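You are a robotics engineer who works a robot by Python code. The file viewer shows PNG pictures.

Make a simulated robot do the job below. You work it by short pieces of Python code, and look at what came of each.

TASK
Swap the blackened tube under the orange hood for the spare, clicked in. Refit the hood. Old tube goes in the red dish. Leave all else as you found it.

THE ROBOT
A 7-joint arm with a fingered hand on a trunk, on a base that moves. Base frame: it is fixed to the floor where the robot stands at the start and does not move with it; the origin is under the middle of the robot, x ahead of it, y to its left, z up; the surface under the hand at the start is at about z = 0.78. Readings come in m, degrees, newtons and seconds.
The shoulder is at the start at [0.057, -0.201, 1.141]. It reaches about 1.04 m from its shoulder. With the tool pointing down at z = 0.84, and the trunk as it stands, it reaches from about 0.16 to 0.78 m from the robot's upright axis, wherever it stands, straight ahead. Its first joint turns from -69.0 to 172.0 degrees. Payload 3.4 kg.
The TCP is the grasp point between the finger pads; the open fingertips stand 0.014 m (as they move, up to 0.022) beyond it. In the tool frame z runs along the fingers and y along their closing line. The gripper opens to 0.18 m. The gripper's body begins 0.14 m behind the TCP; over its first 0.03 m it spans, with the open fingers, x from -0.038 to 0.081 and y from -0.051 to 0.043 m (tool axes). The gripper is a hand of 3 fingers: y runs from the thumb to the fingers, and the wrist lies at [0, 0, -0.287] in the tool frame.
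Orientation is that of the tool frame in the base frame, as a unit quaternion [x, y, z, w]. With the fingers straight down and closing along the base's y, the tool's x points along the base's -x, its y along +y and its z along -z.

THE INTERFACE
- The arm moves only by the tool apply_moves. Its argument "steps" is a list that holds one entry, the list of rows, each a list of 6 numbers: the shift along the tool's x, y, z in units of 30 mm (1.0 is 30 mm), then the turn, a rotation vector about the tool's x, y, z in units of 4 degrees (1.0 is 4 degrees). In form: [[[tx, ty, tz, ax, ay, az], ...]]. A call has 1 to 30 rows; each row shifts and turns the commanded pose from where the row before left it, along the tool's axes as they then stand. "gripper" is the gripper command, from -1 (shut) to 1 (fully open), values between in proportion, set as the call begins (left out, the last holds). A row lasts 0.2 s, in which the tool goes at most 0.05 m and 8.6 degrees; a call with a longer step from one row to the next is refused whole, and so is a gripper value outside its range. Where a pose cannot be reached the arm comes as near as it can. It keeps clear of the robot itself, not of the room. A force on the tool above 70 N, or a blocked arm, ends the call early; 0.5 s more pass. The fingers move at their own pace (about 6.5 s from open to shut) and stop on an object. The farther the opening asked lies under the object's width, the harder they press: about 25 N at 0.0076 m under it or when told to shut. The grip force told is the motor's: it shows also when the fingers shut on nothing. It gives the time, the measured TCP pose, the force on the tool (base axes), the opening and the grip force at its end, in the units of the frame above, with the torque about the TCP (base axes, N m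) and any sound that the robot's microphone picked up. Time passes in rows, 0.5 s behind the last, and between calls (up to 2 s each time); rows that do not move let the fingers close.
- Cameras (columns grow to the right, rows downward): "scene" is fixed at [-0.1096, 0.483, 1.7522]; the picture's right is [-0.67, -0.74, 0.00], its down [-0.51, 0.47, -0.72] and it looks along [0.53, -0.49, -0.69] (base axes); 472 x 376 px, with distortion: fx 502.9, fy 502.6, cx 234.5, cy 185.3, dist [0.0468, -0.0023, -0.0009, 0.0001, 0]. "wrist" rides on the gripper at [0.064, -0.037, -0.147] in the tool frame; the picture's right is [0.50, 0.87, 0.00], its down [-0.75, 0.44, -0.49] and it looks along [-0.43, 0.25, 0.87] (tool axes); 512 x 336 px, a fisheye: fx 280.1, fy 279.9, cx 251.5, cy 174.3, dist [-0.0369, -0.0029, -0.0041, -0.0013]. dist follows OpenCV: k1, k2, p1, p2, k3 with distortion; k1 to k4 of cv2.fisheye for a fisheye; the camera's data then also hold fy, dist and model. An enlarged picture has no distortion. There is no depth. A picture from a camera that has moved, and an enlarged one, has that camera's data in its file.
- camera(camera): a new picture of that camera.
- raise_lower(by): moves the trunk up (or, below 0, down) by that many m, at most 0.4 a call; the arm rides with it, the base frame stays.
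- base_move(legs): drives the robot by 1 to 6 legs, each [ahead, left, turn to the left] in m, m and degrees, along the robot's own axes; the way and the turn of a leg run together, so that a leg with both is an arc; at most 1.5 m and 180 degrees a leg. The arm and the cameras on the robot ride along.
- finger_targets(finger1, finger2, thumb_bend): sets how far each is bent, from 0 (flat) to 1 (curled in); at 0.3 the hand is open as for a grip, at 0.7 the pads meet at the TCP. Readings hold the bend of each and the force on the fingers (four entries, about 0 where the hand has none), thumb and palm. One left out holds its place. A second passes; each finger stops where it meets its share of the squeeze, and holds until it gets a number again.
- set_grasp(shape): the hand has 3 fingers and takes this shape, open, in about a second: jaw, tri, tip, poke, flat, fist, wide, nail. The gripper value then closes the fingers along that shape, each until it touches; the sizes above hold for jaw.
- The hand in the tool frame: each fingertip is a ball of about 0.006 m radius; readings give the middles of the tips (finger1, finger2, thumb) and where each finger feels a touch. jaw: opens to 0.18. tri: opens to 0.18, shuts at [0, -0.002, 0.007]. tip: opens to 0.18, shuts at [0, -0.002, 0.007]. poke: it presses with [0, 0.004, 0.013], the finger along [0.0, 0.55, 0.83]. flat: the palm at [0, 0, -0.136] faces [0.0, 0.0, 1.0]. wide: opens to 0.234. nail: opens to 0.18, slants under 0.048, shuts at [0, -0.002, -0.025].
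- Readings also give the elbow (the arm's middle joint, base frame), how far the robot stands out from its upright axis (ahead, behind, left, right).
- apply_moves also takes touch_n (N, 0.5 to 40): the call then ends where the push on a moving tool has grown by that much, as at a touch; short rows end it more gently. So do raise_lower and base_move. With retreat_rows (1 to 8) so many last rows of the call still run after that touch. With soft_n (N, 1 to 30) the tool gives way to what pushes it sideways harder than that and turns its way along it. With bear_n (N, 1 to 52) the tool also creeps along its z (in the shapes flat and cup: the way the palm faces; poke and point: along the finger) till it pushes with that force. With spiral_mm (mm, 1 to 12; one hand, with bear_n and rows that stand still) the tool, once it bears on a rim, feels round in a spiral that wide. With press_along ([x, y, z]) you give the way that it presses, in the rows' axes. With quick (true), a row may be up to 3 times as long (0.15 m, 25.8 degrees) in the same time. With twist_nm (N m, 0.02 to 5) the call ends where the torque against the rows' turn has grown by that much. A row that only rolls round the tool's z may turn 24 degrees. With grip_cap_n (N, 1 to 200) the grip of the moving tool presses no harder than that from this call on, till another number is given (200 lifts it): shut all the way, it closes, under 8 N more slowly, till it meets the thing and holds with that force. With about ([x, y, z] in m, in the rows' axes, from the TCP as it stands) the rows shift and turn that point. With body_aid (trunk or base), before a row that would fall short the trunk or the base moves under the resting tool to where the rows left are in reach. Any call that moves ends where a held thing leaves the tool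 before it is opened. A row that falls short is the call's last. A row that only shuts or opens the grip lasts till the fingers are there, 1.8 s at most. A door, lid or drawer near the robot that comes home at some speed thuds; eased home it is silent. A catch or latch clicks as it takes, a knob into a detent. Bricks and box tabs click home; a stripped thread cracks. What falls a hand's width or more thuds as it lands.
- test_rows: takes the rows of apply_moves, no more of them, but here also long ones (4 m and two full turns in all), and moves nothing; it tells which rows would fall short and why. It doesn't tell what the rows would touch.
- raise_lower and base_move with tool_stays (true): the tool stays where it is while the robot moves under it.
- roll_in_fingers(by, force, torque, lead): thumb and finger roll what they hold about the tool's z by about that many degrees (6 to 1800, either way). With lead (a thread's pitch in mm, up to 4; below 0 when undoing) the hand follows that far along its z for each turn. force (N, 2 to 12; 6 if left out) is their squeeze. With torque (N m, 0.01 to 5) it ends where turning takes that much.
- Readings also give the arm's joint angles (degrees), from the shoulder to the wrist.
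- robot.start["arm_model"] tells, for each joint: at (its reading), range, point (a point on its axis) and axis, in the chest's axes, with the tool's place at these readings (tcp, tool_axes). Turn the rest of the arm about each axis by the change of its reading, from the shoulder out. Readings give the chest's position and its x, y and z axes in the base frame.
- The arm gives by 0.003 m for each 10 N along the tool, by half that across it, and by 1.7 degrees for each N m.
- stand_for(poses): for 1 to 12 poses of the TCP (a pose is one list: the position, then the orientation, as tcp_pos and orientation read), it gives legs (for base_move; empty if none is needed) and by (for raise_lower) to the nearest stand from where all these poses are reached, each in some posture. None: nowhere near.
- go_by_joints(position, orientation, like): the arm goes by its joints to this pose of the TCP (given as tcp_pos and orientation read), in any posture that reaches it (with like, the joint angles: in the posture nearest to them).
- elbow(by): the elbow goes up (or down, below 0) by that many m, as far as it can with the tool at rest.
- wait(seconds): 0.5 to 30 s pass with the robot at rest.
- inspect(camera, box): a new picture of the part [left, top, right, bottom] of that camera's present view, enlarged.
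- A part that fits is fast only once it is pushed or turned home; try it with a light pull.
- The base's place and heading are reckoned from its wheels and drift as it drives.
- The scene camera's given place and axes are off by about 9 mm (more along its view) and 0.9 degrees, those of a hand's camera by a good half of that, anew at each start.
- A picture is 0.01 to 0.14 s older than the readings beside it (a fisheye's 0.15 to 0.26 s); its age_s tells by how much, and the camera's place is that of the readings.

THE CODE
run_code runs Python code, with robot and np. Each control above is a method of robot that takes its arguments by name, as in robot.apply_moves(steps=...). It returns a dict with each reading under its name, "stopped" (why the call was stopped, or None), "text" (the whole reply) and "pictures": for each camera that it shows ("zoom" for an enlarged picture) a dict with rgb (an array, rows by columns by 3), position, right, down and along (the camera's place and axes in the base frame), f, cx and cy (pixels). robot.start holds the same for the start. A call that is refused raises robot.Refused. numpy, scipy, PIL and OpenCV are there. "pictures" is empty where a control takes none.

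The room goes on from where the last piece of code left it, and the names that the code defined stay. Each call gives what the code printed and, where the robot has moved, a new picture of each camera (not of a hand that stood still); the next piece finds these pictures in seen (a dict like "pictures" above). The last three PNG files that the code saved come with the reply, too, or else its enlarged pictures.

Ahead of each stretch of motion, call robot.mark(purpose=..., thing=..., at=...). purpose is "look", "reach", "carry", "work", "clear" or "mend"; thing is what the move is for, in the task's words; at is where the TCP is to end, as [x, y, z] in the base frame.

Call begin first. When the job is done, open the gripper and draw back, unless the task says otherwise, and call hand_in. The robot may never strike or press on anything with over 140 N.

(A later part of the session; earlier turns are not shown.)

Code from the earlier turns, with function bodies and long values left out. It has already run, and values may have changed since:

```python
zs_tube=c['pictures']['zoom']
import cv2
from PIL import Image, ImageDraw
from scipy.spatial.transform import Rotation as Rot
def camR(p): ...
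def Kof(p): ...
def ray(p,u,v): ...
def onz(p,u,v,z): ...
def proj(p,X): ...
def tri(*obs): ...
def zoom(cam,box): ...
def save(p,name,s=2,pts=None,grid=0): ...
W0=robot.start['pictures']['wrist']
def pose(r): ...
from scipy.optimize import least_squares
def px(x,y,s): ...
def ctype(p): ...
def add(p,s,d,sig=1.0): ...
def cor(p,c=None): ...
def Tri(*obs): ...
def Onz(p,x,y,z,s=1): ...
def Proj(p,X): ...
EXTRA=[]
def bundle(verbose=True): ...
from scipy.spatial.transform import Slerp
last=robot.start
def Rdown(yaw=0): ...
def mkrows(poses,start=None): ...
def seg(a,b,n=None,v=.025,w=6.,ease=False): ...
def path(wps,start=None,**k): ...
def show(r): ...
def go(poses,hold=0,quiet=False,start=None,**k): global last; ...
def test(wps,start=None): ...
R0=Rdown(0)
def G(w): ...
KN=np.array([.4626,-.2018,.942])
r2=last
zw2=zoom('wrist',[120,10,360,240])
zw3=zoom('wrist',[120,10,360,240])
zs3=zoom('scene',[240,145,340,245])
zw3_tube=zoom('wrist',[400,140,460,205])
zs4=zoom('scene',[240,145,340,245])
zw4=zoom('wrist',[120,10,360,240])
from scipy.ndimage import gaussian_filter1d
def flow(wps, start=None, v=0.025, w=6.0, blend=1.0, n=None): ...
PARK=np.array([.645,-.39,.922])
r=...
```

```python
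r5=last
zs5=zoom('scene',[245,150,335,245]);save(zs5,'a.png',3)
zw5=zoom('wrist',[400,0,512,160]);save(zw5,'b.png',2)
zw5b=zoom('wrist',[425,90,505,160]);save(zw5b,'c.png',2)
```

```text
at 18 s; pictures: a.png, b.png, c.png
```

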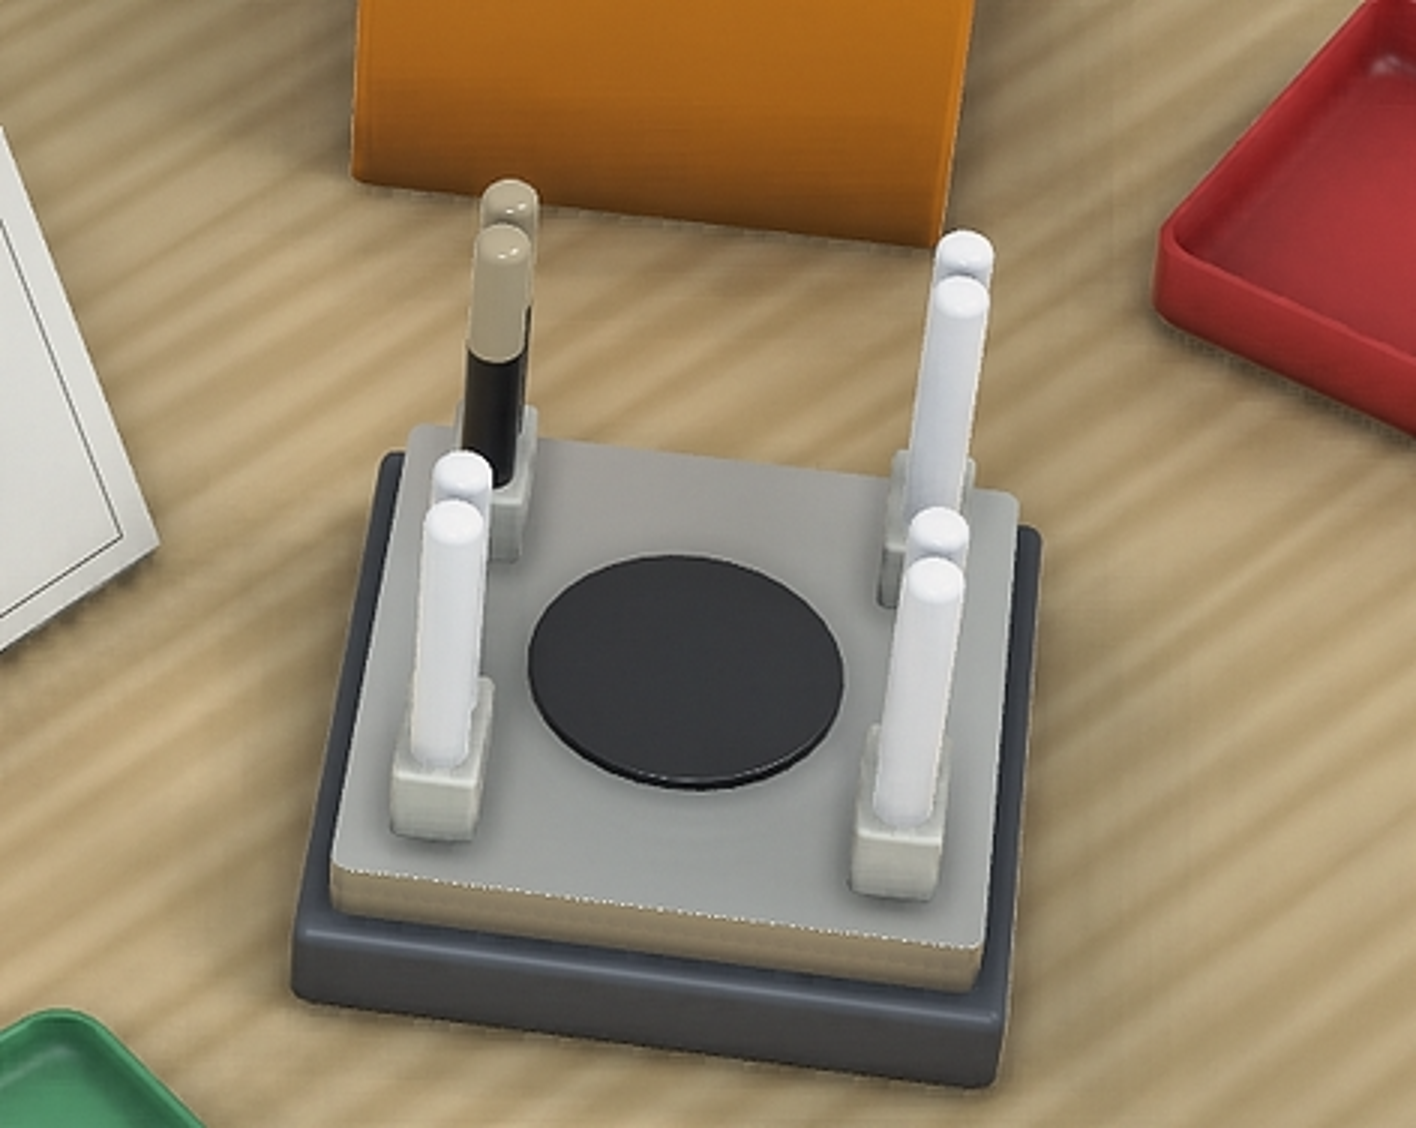

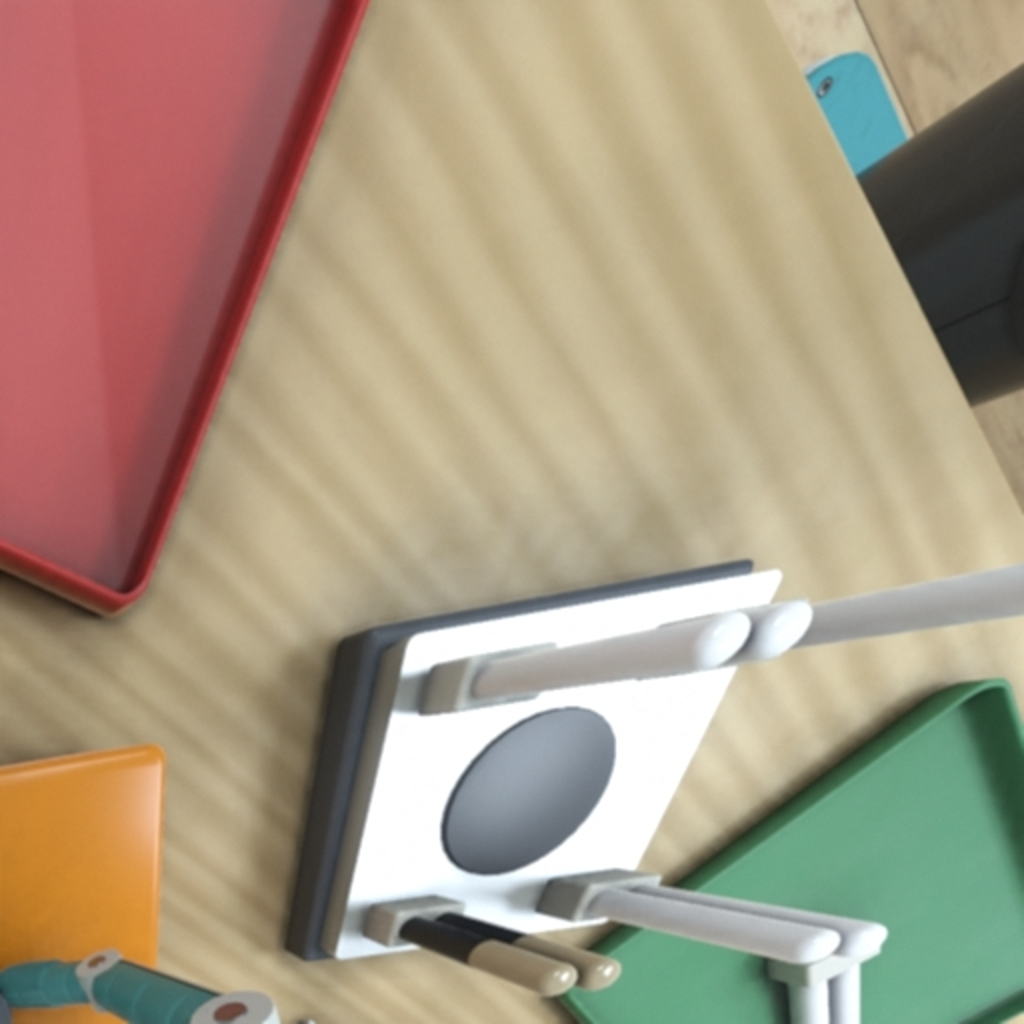

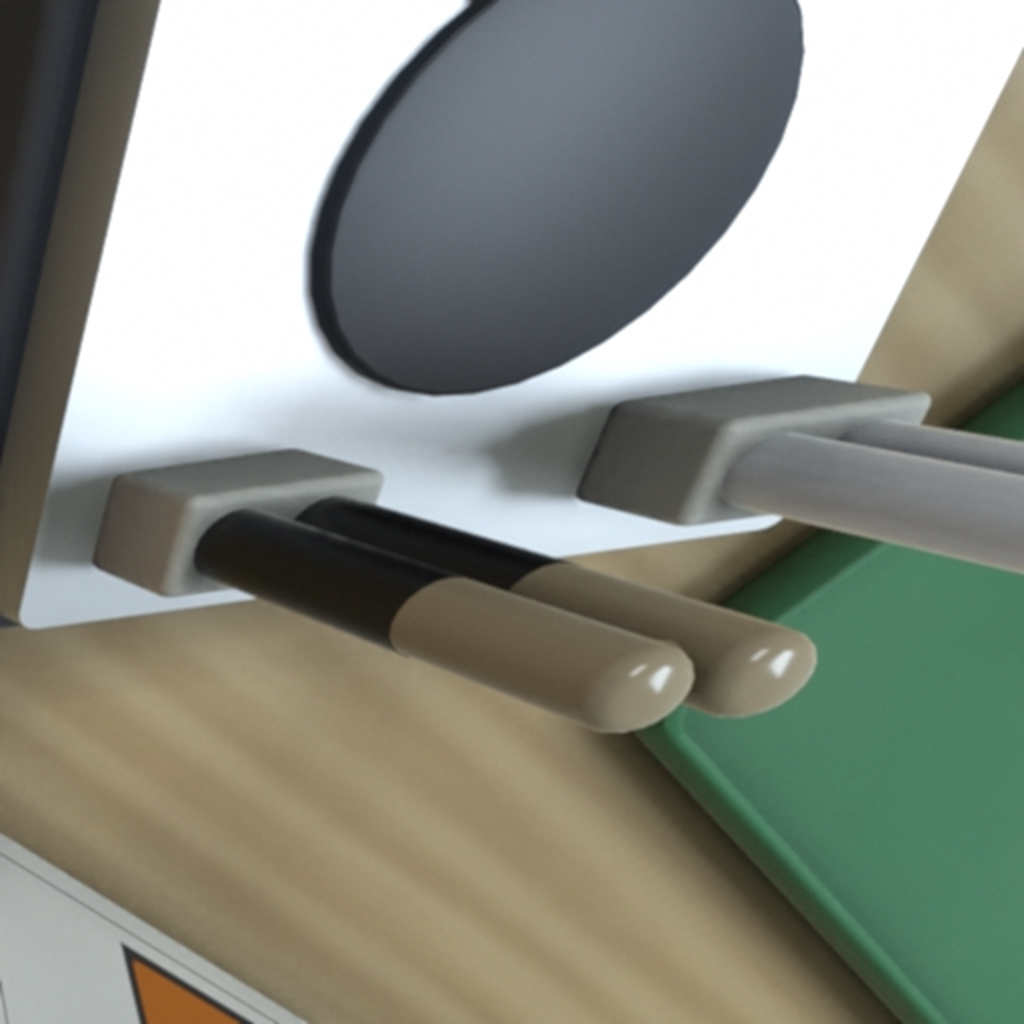

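```python
add(zs5,3,{'pA':(412,424),'pB':(329,868),'pC':(984,948),'pD':(1020,493),'A1':(510,207),'A2':(502,252),'D1':(965,258),'D2':(960,304),'B1':(463,479),'B2':(454,528)},1)
add(zw5,2,{'pA':(333,961),'pD':(410,633),'pC':(784,568),'D1':(718,641),'D2':(778,630),'B1':(808,944),'B2':(857,940)},1.5)
add(zw5b,2,{'A1':(636,683),'A2':(761,670)},3)
EXTRA.append(lambda X:[(X['pA'][2]-X['p'+k][2])/.0005 for k in 'BCD']+[(X['A1'][2]-X[k][2])/.0005 for k in ('A2','B1','B2','D1','D2')]+list((np.mean([X['p'+k] for k in 'ABCD'],0)-X['knob'])[:2]/.001))
X=bundle()
for a_,b_ in ('AB','BC','CD','DA'):
    d=X['p'+b_]-X['p'+a_]; print(np.linalg.norm(d),np.degrees(np.arctan2(d[1],d[0])))
C=np.mean([X['p'+k] for k in 'ABCD'],0);print(C)
yaw=38.3; eN=np.array([np.cos(np.radians(yaw)),np.sin(np.radians(yaw)),0]); eU=np.array([-eN[1],eN[0],0])
for k in ('A1','A2','B1','B2','D1','D2'): print(k,(X[k]-C)@eN,(X[k]-C)@eU,X[k][2]-C[2])
save(zs_tube,'a.png',3)
# heights at the front corners of the base
for z in (.775,.778,.78,.80,.803): print(z,Proj(zs5,[np.array([C[0],C[1],z])+s*.075*eN+.075*eU for s in (1,-1)]).ravel()*3+1)
Pk=np.array(last['tcp_pos'])
for z in (.775,.778,.78): print(z,Proj(zs5,[np.array([Pk[0],Pk[1],z])+s*.0712*eN+.0712*eU for s in (1,-1)]).ravel()*3+1)
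```

```text
s [-0.2994 -0.6643 -0.3961] [-0.0038  0.001  -0.0085] sd [0.1669 0.1701 0.1457] [0.0036 0.0034 0.0031]
w [-0.8132  0.1265  0.3204] [-0.      0.0012 -0.0042] sd [0.1682 0.1661 0.0793] [0.0007 0.0007 0.0009]
A1 [ 0.5309 -0.2096  0.9023] sd [0.0008 0.0009 0.0009] [[-0.1, -0.1], [0.1, -0.4]]
A2 [ 0.5218 -0.198   0.9025] sd [0.0008 0.0009 0.0009] [[-0.3, 0.1], [-0.5, -1.4]]
B1 [ 0.479  -0.1446  0.9021] sd [0.0009 0.001  0.001 ] [[-0.1, -0.4], [0.6, 0.1]]
B2 [ 0.4699 -0.133   0.9024] sd [0.0009 0.001  0.001 ] [[-0.2, -0.1], [-0.0, -0.7]]
D1 [ 0.4553 -0.2696  0.9024] sd [0.0008 0.0009 0.0009] [[-0.3, 0.0], [-0.2, -0.5]]
D2 [ 0.4463 -0.2582  0.9024] sd [0.0008 0.0009 0.0009] [[-0.1, 0.1], [-0.1, -0.2]]
c1 [ 0.5976 -0.1083  0.7941] sd [0.0012 0.0008 0.002 ] [[0.0, -0.1], [-0.1, -0.1]]
c10 [ 0.6596 -0.0222  0.9049] sd [0.001  0.0008 0.0014] [[0.3, -0.2], [-0.1, -0.8]]
c11 [0.6404 0.0963 0.8758] sd [0.0011 0.001  0.0015] [[0.0, -0.0], [-0.0, -0.0]]
c12 [0.6348 0.1967 0.8678] sd [0.0011 0.0012 0.0016] [[-0.0, 0.1], [0.1, 0.1]]
c13 [0.6505 0.1554 0.8956] sd [0.0011 0.0011 0.0015] [[-0.1, 0.3], [0.2, 0.4]]
c2 [ 0.5953 -0.0044  0.7946] sd [0.0011 0.0009 0.0015] [[0.4, -0.6], [0.1, 0.3], [-0.5, 0.7]]
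c3 [ 0.6468 -0.0037  0.8846] sd [0.001  0.0008 0.0013] [[0.3, -0.1], [0.1, 0.2], [-0.3, 0.2]]
c4 [ 0.649  -0.1077  0.8839] sd [0.0012 0.0007 0.0017] [[0.0, -0.0], [-0.0, -0.0]]
c5 [ 0.5954 -0.1571  0.7902] sd [0.0011 0.0009 0.0018] [[0.2, 0.2], [0.4, -0.3]]
c6 [0.5926 0.045  0.79  ] sd [0.0011 0.0009 0.0015] [[0.2, -0.5], [-0.0, 0.2], [-0.2, 0.5]]
c7 [0.5891 0.2465 0.7903] sd [0.0013 0.0013 0.0018] [[-0.1, -0.4], [-0.3, -0.1]]
c8 [0.6564 0.0451 0.9046] sd [0.001  0.0009 0.0014] [[-0.1, 0.2], [0.1, 0.2]]
c9 [0.6578 0.1133 0.9051] sd [0.001  0.001  0.0014] [[-0.1, -0.4], [-0.3, -0.1]]
cc [ 0.6225 -0.056   0.839 ] sd [0.001  0.0008 0.0014] [[0.3, -0.0], [0.2, 0.2], [-0.3, 0.2]]
f1_0 [ 0.4286 -0.0617  1.0057] sd [0.0007 0.0008 0.0009] [[-0.9, -0.9], [-8.3, -3.5]]
f1_1 [ 0.4327 -0.1824  0.9649] sd [0.0005 0.0005 0.0007] [[1.8, -0.9], [0.7, -2.0]]
f2_0 [ 0.5966 -0.0621  1.0067] sd [0.0008 0.0008 0.0009] [[0.8, -0.2], [0.5, -2.0]]
f2_1 [ 0.4909 -0.1828  0.9648] sd [0.0005 0.0005 0.0006] [[1.0, -1.0], [-0.6, -0.8]]
hA [ 0.5632 -0.2129  0.9166] sd [0.0011 0.0008 0.0012] [[0.1, 0.3], [0.9, -0.7], [0.3, 0.1]]
hB [ 0.4745 -0.1016  0.9167] sd [0.0009 0.0008 0.0011] [[0.7, -1.6], [-0.5, 0.6], [-1.1, 1.5]]
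hC [ 0.3625 -0.19    0.9168] sd [0.0008 0.0008 0.0012] [[-0.7, 0.2], [-0.1, -0.3]]
hD [ 0.451  -0.3015  0.9168] sd [0.0009 0.0009 0.0013] [[-0.7, 0.3], [-0.2, -0.2]]
knob [ 0.4626 -0.2018  0.9415] sd [0.0006 0.0005 0.0009] [[0.1, -0.2], [0.4, 0.6], [-0.2, 0.5]]
pA [ 0.5588 -0.2122  0.8162] sd [0.0011 0.001  0.0011] [[-0.2, -0.5], [1.1, -0.9]]
pB [ 0.474  -0.1058  0.8162] sd [0.0012 0.001  0.0012] [[0.0, 0.1]]
pC [ 0.3675 -0.1915  0.8163] sd [0.001  0.001  0.0011] [[-0.2, 0.1], [-0.3, -0.5]]
pD [ 0.4517 -0.2976  0.8163] sd [0.0009 0.001  0.0011] [[0.3, 0.2], [-0.1, 0.5]]
th_0 [ 0.513  -0.2079  1.0061] sd [0.0008 0.0009 0.0009] [[0.1, 0.3], [6.5, 0.3]]
th_1 [ 0.4616 -0.2334  0.9651] sd [0.0006 0.0005 0.0007] [[0.1, 1.6]]
0.13609718595512818 128.5558484451964
0.13663875714660595 -141.17600656846977
0.13546867684289574 -51.56391802794487
0.13692044135553508 38.56031117798023
[ 0.463  -0.2018  0.8163]
A1 0.048405401239574354 -0.048189692526943 0.0860891903911396
A2 0.04845568706614731 -0.03342792211651693 0.08624088917628858
B1 0.04798011254282555 0.03489910013499303 0.08583968913361884
B2 0.04805470522811429 0.049683563609968076 0.08610654443426835
D1 -0.04805697154084945 -0.0484164153730492 0.0861364231297278
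D2 -0.04809687961781677 -0.03395045494106025 0.08614097121226771
0.775 [ 287.1731 1014.5646  991.2343 1108.2278]
0.778 [ 287.5176 1005.4658  992.7538 1099.1468]
0.78 [ 287.7479  999.3833  993.7695 1093.076 ]
0.8 [ 290.0788  937.8197 1004.0525 1031.6193]
0.803 [ 290.4328  928.4677 1005.6148 1022.2817]
0.775 [354.7005 190.1057 936.2977 257.0855]
0.778 [355.0968 181.0056 937.5383 247.9684]
0.78 [355.3616 174.9244 938.3674 241.8757]
at 18 s; pictures: a.png
```

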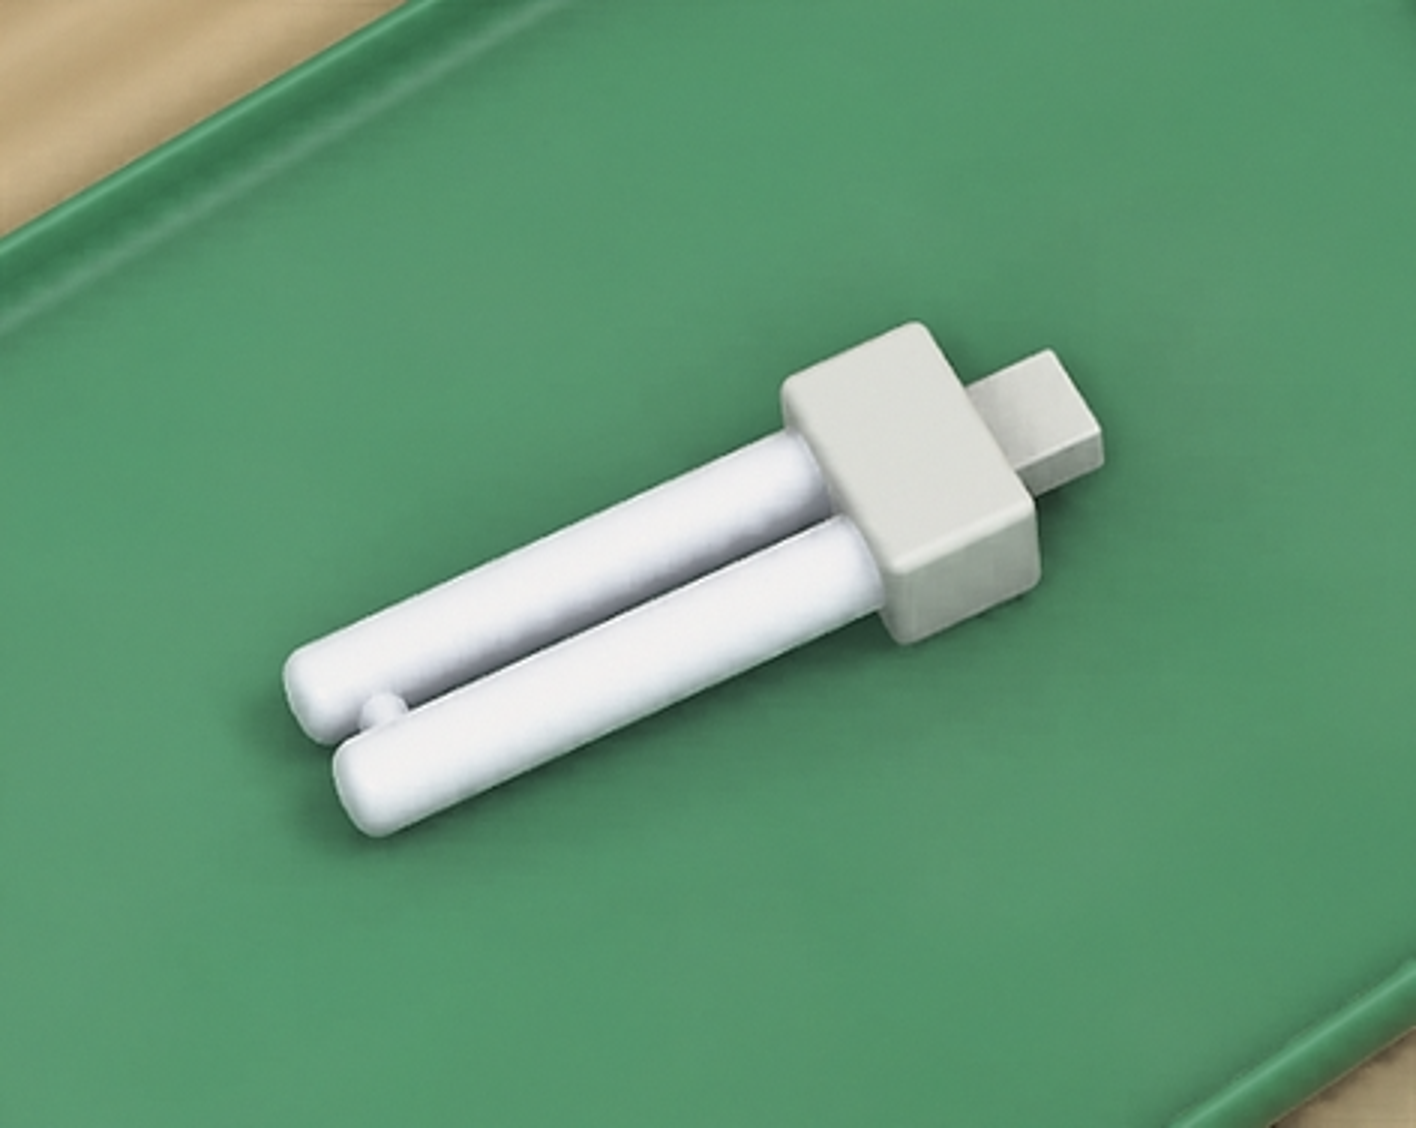

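```python
from scipy.spatial import ConvexHull
def fib(n):
    i=np.arange(n)+.5; ph=np.arccos(1-2*i/n); th=np.pi*(1+5**.5)*i
    return np.c_[np.cos(th)*np.sin(ph),np.sin(th)*np.sin(ph),np.cos(ph)]
SP=np.vstack([fib(150),np.eye(3),-np.eye(3)])
def rbox(c,h,f):
    cs=np.array([[i,j,k] for i in(-1,1) for j in(-1,1) for k in(-1,1)])*(np.array(h)-f)+c
    return (cs[:,None]+f*SP[None]).reshape(-1,3)
def rcyl(x,r,z0,z1,f):
    a=np.linspace(0,2*np.pi,48,endpoint=False); out=[np.c_[x+r*np.cos(a),r*np.sin(a),np.full(48,z0)]]
    for t in np.linspace(0,np.pi/2,8):
        q=r-f+f*np.cos(t); out.append(np.c_[x+q*np.cos(a),q*np.sin(a),np.full(48,z1-f+f*np.sin(t))])
    return np.vstack(out)
DIM=np.array([.034,.018,.018,.014,.009,.012,.006,.0073,.09])
def parts(D):
    W,T,H,w,t,h,r,s,L=D
    return [rbox([0,0,H/2],[W/2,T/2,H/2],.0018),rbox([0,0,-h/2+.001],[w/2,t/2,h/2+.001],.0006),rcyl(s,r,H-.001,L,.004),rcyl(-s,r,H-.001,L,.004)]
def hulls(p,Pt,Rt,D=None):
    out=[];pc=cor(p)
    for V in parts(DIM if D is None else D):
        q=proj(pc,Rt.apply(V)+Pt); out.append(q[ConvexHull(q).vertices])
    return out
def sdpoly(H,Q):
    A=H;B=np.roll(H,-1,0);E=B-A; W=Q[:,None]-A[None]; t=np.clip((W*E).sum(2)/np.maximum((E*E).sum(1),1e-12),0,1)
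    d=np.linalg.norm(W-t[...,None]*E,axis=2).min(1); ins=((E[:,0]*W[...,1]-E[:,1]*W[...,0])>=0).all(1)
    return np.where(ins,-d,d)
def sil(p,Pt,Rt,Q,D=None): return np.min([sdpoly(H,Q) for H in hulls(p,Pt,Rt,D)],0)
def overlay(p,name,tubes,s=2,pts=None,polys=()):
    im=Image.fromarray(p['rgb']); im=im.resize((im.width*s,im.height*s),Image.BICUBIC); d=ImageDraw.Draw(im)
    for Pt,Rt in tubes:
        for H in hulls(p,Pt,Rt):
            H=(np.vstack([H,H[:1]])+.5)*s-.5; d.line([tuple(x) for x in H],fill=(255,0,255))
    for V in polys:
        H=Proj(p,V);H=(np.vstack([H,H[:1]])+.5)*s-.5; d.line([tuple(x) for x in H],fill=(255,0,0))
    if pts is not None:
        for u,v in pts:
            x=(u+.5)*s-.5;y=(v+.5)*s-.5; d.line([x-3,y,x+3,y],fill=(255,255,0)); d.line([x,y-3,x,y+3],fill=(255,255,0))
    im.save(name)
def contour(mask,seed,step=6,s=3):
    n,lab=cv2.connectedComponents(mask.astype(np.uint8)); m=(lab==lab[int(seed[1]*s),int(seed[0]*s)]).astype(np.uint8)
    c=max(cv2.findContours(m,cv2.RETR_EXTERNAL,cv2.CHAIN_APPROX_NONE)[0],key=len)[::step,0].astype(float)
    return (c+.5)/s-.5
def up(p,s=3): return cv2.resize(p['rgb'],None,fx=s,fy=s,interpolation=cv2.INTER_CUBIC).astype(float)
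I=up(zs_tube); Q1=contour(I[...,0]>115,(300,150),12)
I=up(zw3_tube); Q2=contour((I[...,0]/I[...,1]>.80)&(I[...,0]>90),(210,210),12)
def Rlying(az): # glass end points to azimuth az, wide face up
    z=np.array([np.cos(np.radians(az)),np.sin(np.radians(az)),0]); y=np.array([0,0,1.]); return Rot.from_matrix(np.array([np.cross(y,z),y,z]).T)
Pt0=Onz(zs_tube,978,410,.80,3)-[0,0,.009]; Rt0=Rlying(80)
def f(x):
    Pt=Pt0+x[:3];Rt=Rot.from_rotvec(x[3:6])*Rt0;D=DIM+x[6:15]
    return np.concatenate([sil(zs_tube,Pt,Rt,Q1,D),sil(zw3_tube,Pt,Rt,Q2+x[15:17],D),x[15:17]/1.])
s=least_squares(f,np.zeros(17),x_scale=[.001]*3+[.01]*3+[.001]*9+[1,1],loss='soft_l1',diff_step=None)
x=s.x; SPARE=(Pt0+x[:3],Rot.from_rotvec(x[3:6])*Rt0); DIM=DIM+x[6:15]
print(SPARE[0],SPARE[1].as_matrix(),DIM,x[15:],np.std(f(x)))
overlay(zs_tube,'a.png',[SPARE],3,Q1);overlay(zw3_tube,'b.png',[SPARE],2,Q2)
yaw=38.45; eN=np.array([np.cos(np.radians(yaw)),np.sin(np.radians(yaw)),0]); eU=np.array([-eN[1],eN[0],0]); eZ=np.array([0,0,1.])
Rup=Rot.from_matrix(np.array([eU,-eN,eZ]).T)
SOCK={k:C+a*.0481*eN+b*.0415*eU for k,(a,b) in dict(A=(1,-1),B=(1,1),C=(-1,1),D=(-1,-1)).items()}
overlay(zw5b,'c.png',[(SOCK['A'],Rup),(SOCK['B'],Rup)],2); print(SOCK)
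```

```text
[0.4087 0.0465 0.7922] [[-0.9684  0.0049  0.2495]
 [ 0.2494  0.0451  0.9673]
 [-0.0065  0.999  -0.0449]] [0.0322 0.0172 0.0195 0.0138 0.0082 0.0136 0.006  0.0072 0.089 ] [ 0.1085 -0.2993] 3.9363929005041975
{'A': array([ 0.5265, -0.2044,  0.8163]), 'B': array([ 0.4749, -0.1394,  0.8163]), 'C': array([ 0.3995, -0.1992,  0.8163]), 'D': array([ 0.4512, -0.2642,  0.8163])}
at 18 s; pictures: a.png, b.png, c.png
```

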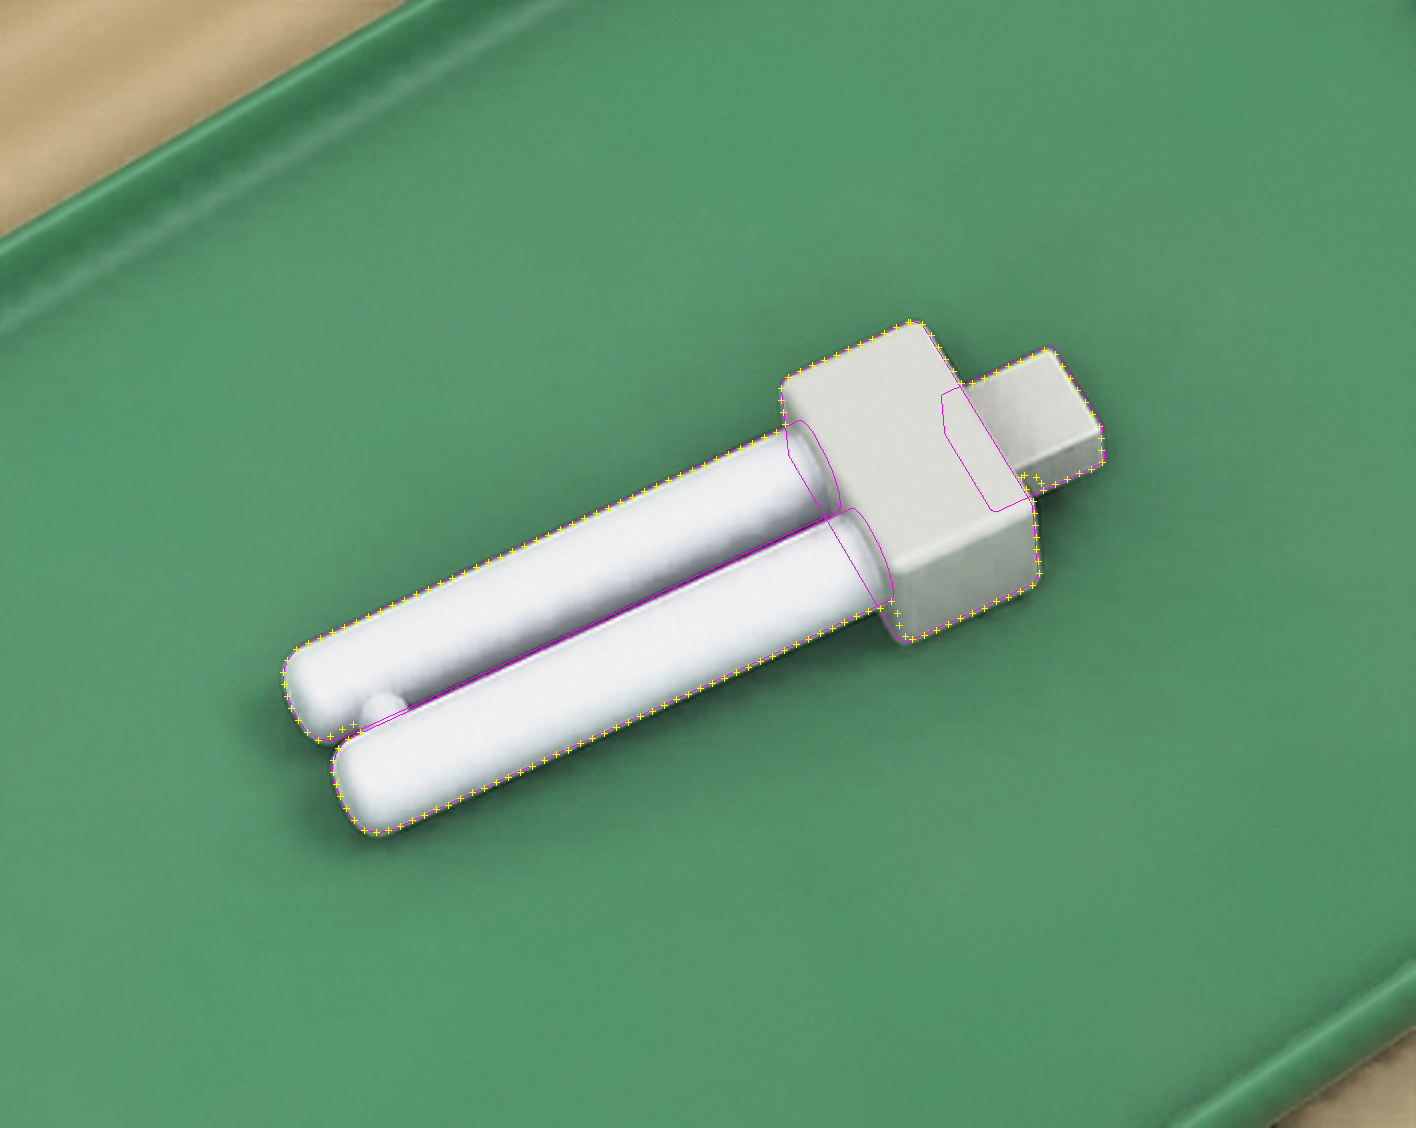

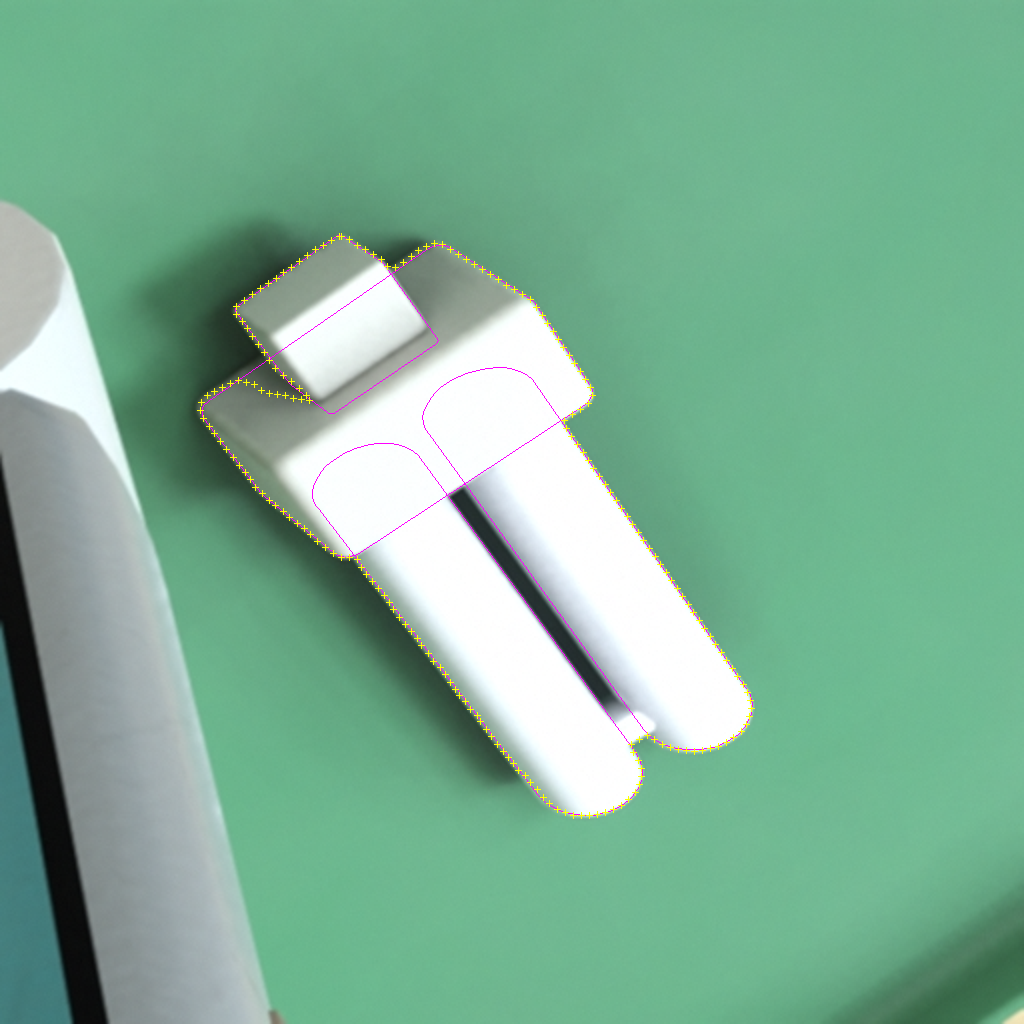

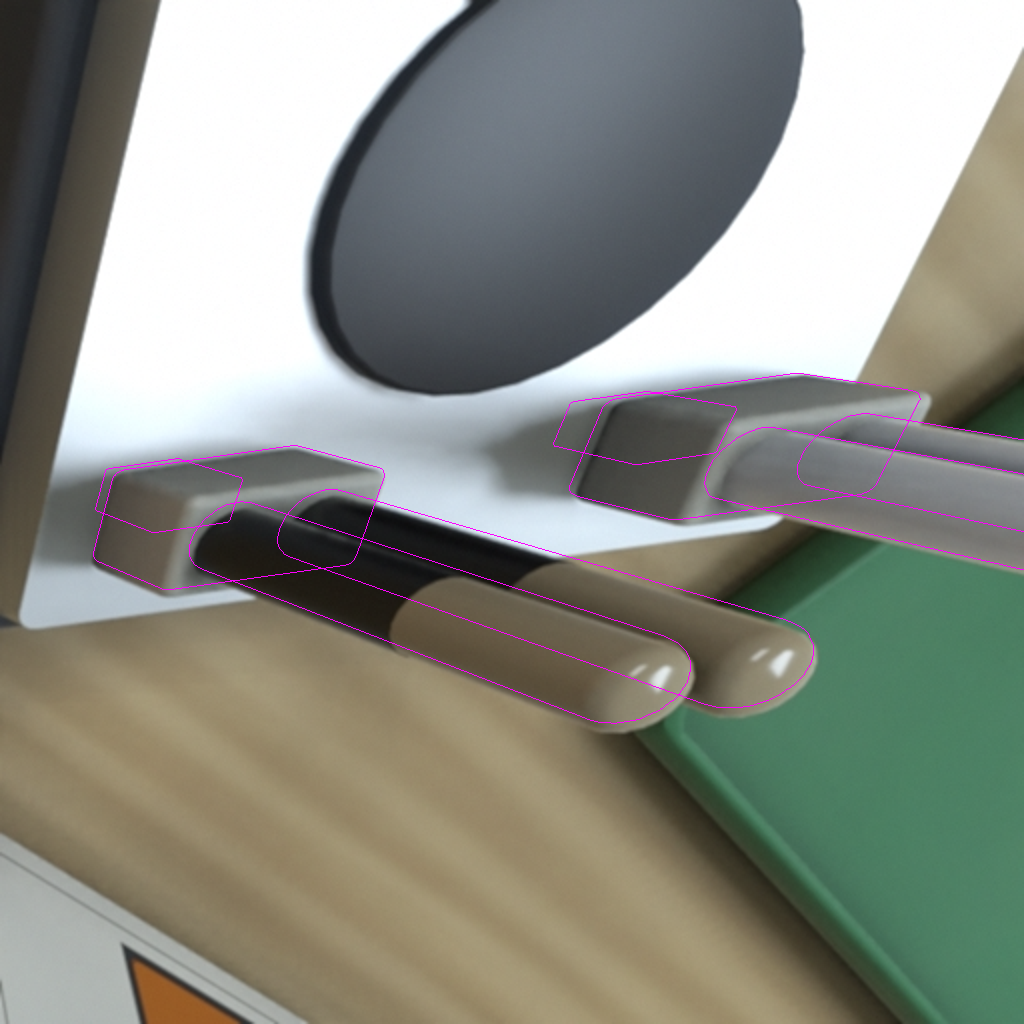

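```python
DIM=np.array([.0324,.0173,.0198,.0139,.0082,.0137,.006,.00725,.0897])
def intool(r,p,u,v,ang):
    P,R=pose(r); o,d=ray(cor(p),u,v); o=R.inv().apply(o-P); d=R.inv().apply(d)
    e=np.array([np.cos(np.radians(ang)),np.sin(np.radians(ang)),0]); n=np.array([-e[1],e[0],0]); x=o-d*(o@n)/(d@n); return round(x@e,4),round(x[2],4)
print('0.60',[intool(r2,r2['pictures']['wrist'],*a) for a in((89,158,-90),(176,137,-90),(401,157,30),(335,128,30))] if r2['pictures'] else None)
print('0.65',[intool(r5,seen['wrist'],*a) for a in((104,160,-90),(190,146,-90),(386,160,30),(322,134,30))])
print('0.30',[intool(robot.start,W0,*a) for a in((60,153,-90),(100,103,-90),(437,150,30),(406,97,30))])
def Rside(pitch=0): # tool z along eN, tipped down by pitch; tool y down
    c,s_=np.cos(np.radians(pitch)),np.sin(np.radians(pitch)); z=c*eN-s_*eZ; y=-c*eZ-s_*eN
    return Rot.from_matrix(np.array([np.cross(y,z),y,z]).T)
def Rpick(azplug): return Rdown(azplug-90)
GA=SOCK['A']+[0,0,.066]-.006*eN
print(GA)
DISH=np.array([.43,-.471,.79])
P,R=pose(last)
wp=[(P+[0,0,.05],R0),(GA+[0,0,.09],Rside(25)),(GA+[0,0,.05],Rside(0)),(GA,Rside(0)),(GA+[0,0,.12],Rside(0)),(DISH+[0,0,.12],Rpick(200)),(DISH,Rpick(200)),(DISH+[0,0,.17],Rpick(200)),([.425,.11,.96],Rpick(255.5)),([.425,.11,.797],Rpick(255.5)),([.425,.11,.96],Rpick(255.5)),(GA+[0,0,.13],Rside(0)),(GA,Rside(-3)),(GA+[0,0,.09],Rside(0)),(P+[0,0,.05],R0),(P,R0)]
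for n in (4,7,10,13,16):
    r=test(wp[:n])
print({k:v for k,v in r.items() if k!='pictures'})
```

```text
0.60 None
0.65 [(np.float64(0.0638), np.float64(-0.067)), (np.float64(0.0351), np.float64(-0.0249)), (np.float64(0.0601), np.float64(-0.0647)), (np.float64(0.0432), np.float64(-0.0192))]
0.30 [(np.float64(0.0793), np.float64(-0.0754)), (np.float64(0.0882), np.float64(-0.0252)), (np.float64(0.0792), np.float64(-0.0755)), (np.float64(0.0934), np.float64(-0.0267))]
[ 0.5218 -0.2081  0.8823]
would fall short: row 3, 4 (row 3: joint 3 at its end (1 is at the shoulder); short by 0.026 m and 16.0 degrees; another posture of the arm reaches the last pose; with body_aid the robot looks for a place from which the rows are in reach)
fingertips at the last pose, as now bent (base frame): [[0.536, -0.215, 0.873], [0.516, -0.191, 0.873], [0.526, -0.203, 0.9]]
would fall short: row 3, 4, 5 (row 3: joint 3 at its end (1 is at the shoulder); short by 0.026 m and 16.0 degrees; another posture of the arm reaches the last pose; with body_aid the robot looks for a place from which the rows are in reach)
fingertips at the last pose, as now bent (base frame): [[0.426, -0.487, 0.784], [0.416, -0.458, 0.784], [0.447, -0.464, 0.784]]
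would fall short: row 3, 4, 5, 9, 10 (row 3: joint 3 at its end (1 is at the shoulder); short by 0.026 m and 16.0 degrees; another posture of the arm reaches the last pose; with body_aid the robot looks for a place from which the rows are in reach)
fingertips at the last pose, as now bent (base frame): [[0.438, 0.098, 0.79], [0.408, 0.106, 0.79], [0.43, 0.128, 0.79]]
would fall short: row 3, 4, 5, 9, 10, 11, 12 (row 3: joint 3 at its end (1 is at the shoulder); short by 0.026 m and 16.0 degrees; another posture of the arm reaches the last pose; with body_aid the robot looks for a place from which the rows are in reach)
fingertips at the last pose, as now bent (base frame): [[0.536, -0.215, 0.874], [0.517, -0.191, 0.873], [0.526, -0.204, 0.9]]
would fall short: row 3, 4, 5, 9, 10, 11, 12, 15, 16 (row 3: joint 3 at its end (1 is at the shoulder); short by 0.026 m and 16.0 degrees; another posture of the arm reaches the last pose; with body_aid the robot looks for a place from which the rows are in reach)
fingertips at the last pose, as now bent (base frame): [[0.629, -0.38, 0.912], [0.66, -0.38, 0.912], [0.644, -0.407, 0.912]]
{'stopped': None, 'text': 'would fall short: row 3, 4, 5, 9, 10, 11, 12, 15, 16 (row 3: joint 3 at its end (1 is at the shoulder); short by 0.026 m and 16.0 degrees; another posture of the arm reaches the last pose; with body_aid the robot looks for a place from which the rows are in reach)\nfingertips at the last pose, as now bent (base frame): [[0.629, -0.38, 0.912], [0.66, -0.38, 0.912], [0.644, -0.407, 0.912]]', 'would fall short': 'row 3, 4, 5, 9, 10, 11, 12, 15, 16 (row 3: joint 3 at its end (1 is at the shoulder); short by 0.026 m and 16.0 degrees; another posture of the arm reaches the last pose; with body_aid the robot looks for a place from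 which the rows are in reach)', 'fingertips at the last pose, as now bent (base frame)': [[0.629, -0.38, 0.912], [0.66, -0.38, 0.912], [0.644, -0.407, 0.912]]}
at 18 s; pictures: scene, wrist
```

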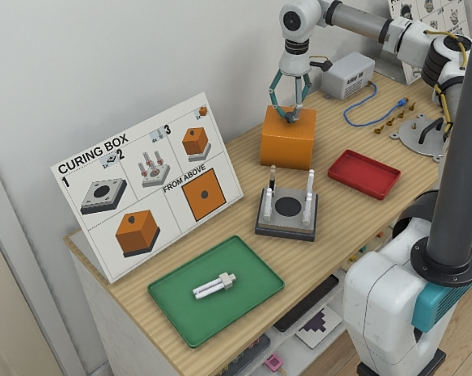

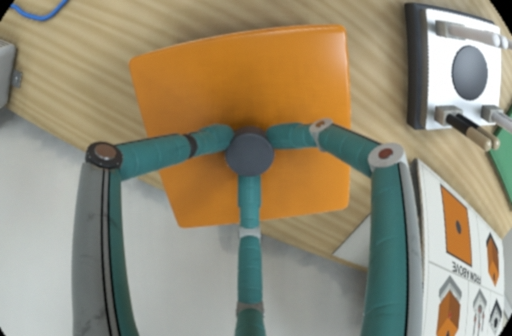

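```python
AM=robot.start['arm_model']; AT=np.array(AM['at']); RG=np.array(AM['range']); PT=np.array(AM['point']); AX=np.array(AM['axis']); AX/=np.linalg.norm(AX,axis=1)[:,None]
def rod(a,t):
    K=np.array([[0,-a[2],a[1]],[a[2],0,-a[0]],[-a[1],a[0],0]]); return np.eye(3)+np.sin(t)*K+(1-np.cos(t))*K@K
def chest(r=None,d=(0,0,0)):
    r=r or last; return np.array(r['chest position'])+d,np.array(r['chest axes']).T
def fk(q,ch):
    t,Rm=ch[0].copy(),ch[1].copy(); pts=[];axs=[]
    for i in range(7):
        pts.append(t+Rm@PT[i]);axs.append(Rm@AX[i]); Ri=rod(AX[i],np.radians(q[i]-AT[i])); t=t+Rm@(PT[i]-Ri@PT[i]); Rm=Rm@Ri
    return t+Rm@np.array(AM['tcp']),Rm@np.array(AM['tool_axes']).T,np.array(pts),np.array(axs)
def jac(q,ch):
    p,Rm,pts,axs=fk(q,ch); return p,Rm,np.vstack([np.cross(axs,p-pts).T,.3*axs.T])
def ik(P,R,q,ch,clip=True,it=60):
    q=np.array(q,float);Rt=R.as_matrix()
    for _ in range(it):
        p,Rm,J=jac(q,ch); e=np.r_[P-p,.3*Rot.from_matrix(Rt@Rm.T).as_rotvec()]
        if np.linalg.norm(e)<2e-4: return q
        dq=np.degrees(J.T@np.linalg.solve(J@J.T+1e-4*np.eye(6),e)); q+=dq*min(1,20/np.abs(dq).max())
        if clip: q=np.clip(q,RG[:,0],RG[:,1])
    return None
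def margin(q): return np.min(np.minimum(q-RG[:,0],RG[:,1]-q))
print(fk(last['joint angles'],chest())[0],last['tcp_pos'])
rng=np.random.default_rng(0)
def sols(P,R,ch,n=120):
    out=[]
    for _ in range(n):
        q=ik(np.array(P),R,rng.uniform(RG[:,0],RG[:,1]),ch)
        if q is not None and all(np.abs(q-o).max()>15 for o in out): out.append(q)
    return sorted(out,key=lambda q:(q[5]>0,q[2]))
for nm,(P_,R_) in dict(sock=(GA,Rside(-2)),above=(GA+[0,0,.1],Rside(0)),dish=(DISH,Rpick(200)),spare=([.425,.11,.797],Rpick(255.5)),spareup=([.425,.11,.95],Rpick(255.5))).items():
    print(nm)
    for q in sols(P_,R_,chest()): print('  ',np.round(q),round(margin(q)),fk(q,chest())[2][3])
```

```text
[ 0.6399 -0.3862  0.9234] [0.6446, -0.3898, 0.917]
sock
   [ 105.   81. -147.  114. -109.  -46.   -4.] 0 [ 0.1369 -0.5809  1.1256]
   [  80.   84. -119.  114. -113.  -42.   -1.] 28 [ 0.1144 -0.5838  1.1078]
   [  62.   85.  -99.  114. -115.  -40.    0.] 30 [ 0.1059 -0.5843  1.1007]
   [  44.   85.  -80.  115. -117.  -38.    1.] 29 [ 0.099  -0.5844  1.0947]
   [  27.   85.  -62.  115. -119.  -37.    3.] 29 [ 0.092  -0.5843  1.0885]
   [-63. 147. -16. 114. -75. -99.  -6.] 0 [ 0.3658 -0.4209  1.2209]
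   [ -21.   73.   -2.  118. -144.  -23.   23.] 20 [ 0.0312 -0.5715  1.0279]
   [ -25.   67.    7.  122. -164.  -17.   42.] 0 [ 0.0058 -0.5585  0.999 ]
   [-26.  58.  13. 130. 154. -12.  80.] 10 [-0.0272 -0.532   0.9572]
   [-15.  15.  23. 135.  91. -49. 125.] 9 [-0.0554 -0.3158  0.7901]
   [ -5.  -3.  33. 135.  84. -71. 124.] 9 [ 0.0002 -0.1988  0.7602]
   [  14.  -23.   51.  135.   75. -100.  120.] 0 [ 0.1206 -0.0756  0.7836]
   [ 103.   85. -147.  135.   87.   42.  149.] 0 [ 0.1099 -0.5853  1.12  ]
   [ 54.  87. -96. 135.  85.  38. 149.] 9 [ 0.0915 -0.5862  1.1041]
   [ -7.  85. -33. 135.  83.  34. 150.] 9 [ 0.0697 -0.585   1.0839]
   [-61. 147. -12. 135. 104.  99. 154.] 0 [ 0.3638 -0.4188  1.2331]
   [ -23.   45.   -2.  121.  -21.   18. -123.] 23 [-0.0519 -0.4763  0.8913]
   [ -21.   38.    3.  117.  -42.   25. -104.] 27 [-0.0576 -0.4396  0.8587]
   [-17.  25.  12. 115. -63.  38. -87.] 29 [-0.0556 -0.3739  0.8143]
   [-66.  97.  20. 135.  88.  45. 149.] 0 [ 0.1231 -0.5837  1.1307]
   [ -6.   1.  30. 113. -86.  67. -77.] 24 [-0.0025 -0.2273  0.7613]
   [  14.  -21.   56.  114. -104.   98.  -80.] 2 [ 0.1197 -0.0913  0.7782]
above
   [ 136.  108. -141.  139.  164.   -2.   88.] 0 [-0.0054 -0.5754  1.0587]
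   [ 134.  106. -141.  133. -164.   -7.   57.] 0 [ 0.0046 -0.5794  1.0709]
   [ 114.   99. -129.  127. -129.  -17.   22.] 17 [ 0.0306 -0.5877  1.113 ]
   [  98.   97. -115.  127. -123.  -20.   16.] 17 [ 0.04   -0.589   1.1276]
   [  82.   96. -102.  126. -119.  -22.   13.] 18 [ 0.0464 -0.5895  1.1374]
   [  46.   96.  -68.  126. -114.  -27.    9.] 18 [ 0.0596 -0.5894  1.1565]
   [-40. 147. -25. 125. -79. -88.  -0.] 0 [ 0.3056 -0.425   1.337 ]
   [-30. 129. -20. 125. -88. -68.  -3.] 18 [ 0.2221 -0.51    1.3087]
   [-17. 111. -19. 125. -97. -48.  -2.] 19 [ 0.1378 -0.5663  1.2466]
   [ -32.   59.   13.  144.   45.   -3. -172.] 0 [-0.0371 -0.5384  0.9743]
   [-44.  72.  39. 139. 164.  -2.  88.] 0 [-0.0053 -0.5754  1.0587]
   [ -49.   76.   40.  131. -151.  -10.   44.] 13 [ 0.0114 -0.5822  1.0814]
   [ -62.   81.   48.  128. -131.  -16.   24.] 4 [ 0.0277 -0.5871  1.108 ]
   [ -28.   58.    8.  133.  -16.    7. -114.] 11 [-0.033  -0.5322  0.9603]
   [ -31.   60.    9.  139.   15.    2. -145.] 5 [-0.0339 -0.5393  0.9744]
   [-26.  55.   9. 130. -36.  12. -94.] 14 [-0.0339 -0.5212  0.9422]
   [-16.  39.  17. 125. -71.  32. -62.] 19 [-0.0322 -0.4504  0.8588]
   [ -2.  11.  31. 125. -91.  65. -54.] 19 [ 0.0273 -0.2932  0.7678]
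   [  11.   -6.   43.  125. -100.   87.  -57.] 17 [ 0.1036 -0.1857  0.7594]
   [  32.  -23.   65.  126. -115.  114.  -66.] 0 [ 0.2218 -0.0795  0.8161]
dish
   [ 132.   91. -135.  124.   84.  -81. -166.] 6 [ 0.0852 -0.5885  1.1336]
   [  97.   90. -101.  124.   84.  -81. -165.] 7 [ 0.0855 -0.5885  1.1355]
   [  38.   91.  -42.  124.   84.  -81. -165.] 7 [ 0.086  -0.5885  1.1385]
   [  13.   91.  -17.  124.   84.  -80. -165.] 7 [ 0.0871 -0.5885  1.1441]
   [ -19.  134.  -13.  124.  110.  -35. -171.] 1 [ 0.1973 -0.4879  1.3622]
   [  -5.   85.    5.  124.   81.  -86. -166.] 6 [ 0.0809 -0.587   1.1038]
   [   3.   70.    5.  124.   74. -102. -169.] 3 [ 0.0802 -0.5659  1.0109]
   [ -57.   90.   54.  124.   84.  -81. -166.] 6 [ 0.0853 -0.5885  1.1341]
   [  63.  -13.   60.  104.  -60. -115.   85.] 0 [ 0.381  -0.1436  0.9418]
   [  77.  -17.   76.  103.  -73. -101.   79.] 6 [ 0.4129 -0.1188  1.0201]
   [ 91. -18.  92. 102. -83. -87.  76.] 5 [ 0.4298 -0.1147  1.0993]
   [ 121.   -8.  128.  103. -110.  -53.   80.] 15 [ 0.4157 -0.1784  1.2817]
   [ 143.   87. -147.  102.  -91.   79.   -6.] 0 [ 0.1    -0.5872  1.1476]
   [ 128.   88. -131.  102.  -91.   80.   -6.] 16 [ 0.099  -0.5873  1.1422]
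   [ 96.  89. -99. 102. -92.  81.  -6.] 34 [ 0.0978 -0.5874  1.136 ]
   [ 71.  89. -73. 102. -93.  81.  -6.] 34 [ 0.0972 -0.5874  1.1321]
   [ 47.  88. -48. 102. -93.  82.  -6.] 33 [ 0.0964 -0.5873  1.1272]
   [ 32.  87. -33. 102. -94.  83.  -6.] 32 [ 0.0955 -0.5872  1.1219]
   [-23. 139. -27. 107. -34.  30. -35.] 8 [ 0.2236 -0.4653  1.3716]
   [ 10.  81.  -4. 102. -99.  90.  -7.] 25 [ 0.0913 -0.5833  1.0817]
   [-14. 103.  -0. 102. -82.  67.  -7.] 42 [ 0.1173 -0.5785  1.2115]
   [  12.   57.   15.  104. -120.  115.  -16.] 0 [ 0.1043 -0.5301  0.9417]
   [-22.  95.  16. 102. -89.  76.  -6.] 39 [ 0.1029 -0.5864  1.1613]
   [-40.  92.  36. 102. -91.  79.  -6.] 26 [ 0.0997 -0.5872  1.1462]
   [-57.  92.  54. 102. -92.  80.  -6.] 9 [ 0.0986 -0.5874  1.1408]
   [  63.  -15.   70.  124.  114.  115. -117.] 0 [ 0.3773 -0.134   0.9388]
   [  79.  -19.   85.  124.  104.   99. -123.] 4 [ 0.4134 -0.1057  1.032 ]
   [ 109.  -16.  112.  124.   91.   68. -126.] 7 [ 0.4289 -0.1269  1.2096]
   [ 145.   16.  141.  121.   44.   22. -101.] 6 [ 0.3183 -0.3294  1.3967]
   [152.  29. 146. 113.  -1.  22. -63.] 1 [ 0.2656 -0.408   1.3943]
spare
   [  90.   13.  -94.  120.   82.  -89. -148.] 24 [ 0.4359 -0.2583  1.0953]
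   [  65.    8.  -72.  119.   66. -115. -155.] 0 [ 0.388  -0.2291  0.9457]
   [ 118.    3. -123.   98.  -70.   57.    7.] 24 [ 0.4222 -0.1975  1.2661]
   [  99.   10. -101.   97.  -89.   79.   11.] 33 [ 0.4408 -0.2402  1.1505]
   [  83.   11.  -83.   98. -103.   96.   10.] 19 [ 0.4297 -0.2456  1.0525]
   [  67.    7.  -65.   99. -119.  113.    3.] 2 [ 0.3967 -0.2244  0.9607]
spareup
   [ 162.  -13. -130.  111.  164.  -45.  166.] 0 [ 0.2309 -0.0938  1.4687]
   [ 148.    1. -118.  116.  135.  -54. -170.] 2 [ 0.313  -0.1816  1.43  ]
   [ 116.   13.  -91.  118.  107.  -84. -151.] 21 [ 0.4194 -0.2575  1.2626]
   [  87.    8.  -66.  119.   92. -115. -146.] 0 [ 0.4379 -0.226   1.086 ]
   [ 136.    6. -121.   99.  -51.   65.   -3.] 26 [ 0.3669 -0.217   1.3714]
   [ 120.   11. -103.   97.  -68.   80.    6.] 34 [ 0.412  -0.2435  1.2876]
   [102.  10. -82.  96. -84.  98.  11.] 17 [ 0.4387 -0.2423  1.1817]
   [ 87.   6. -65.  96. -98. 115.  11.] 0 [ 0.4391 -0.2152  1.0908]
at 18 s; pictures: none, as the robot has not moved
```

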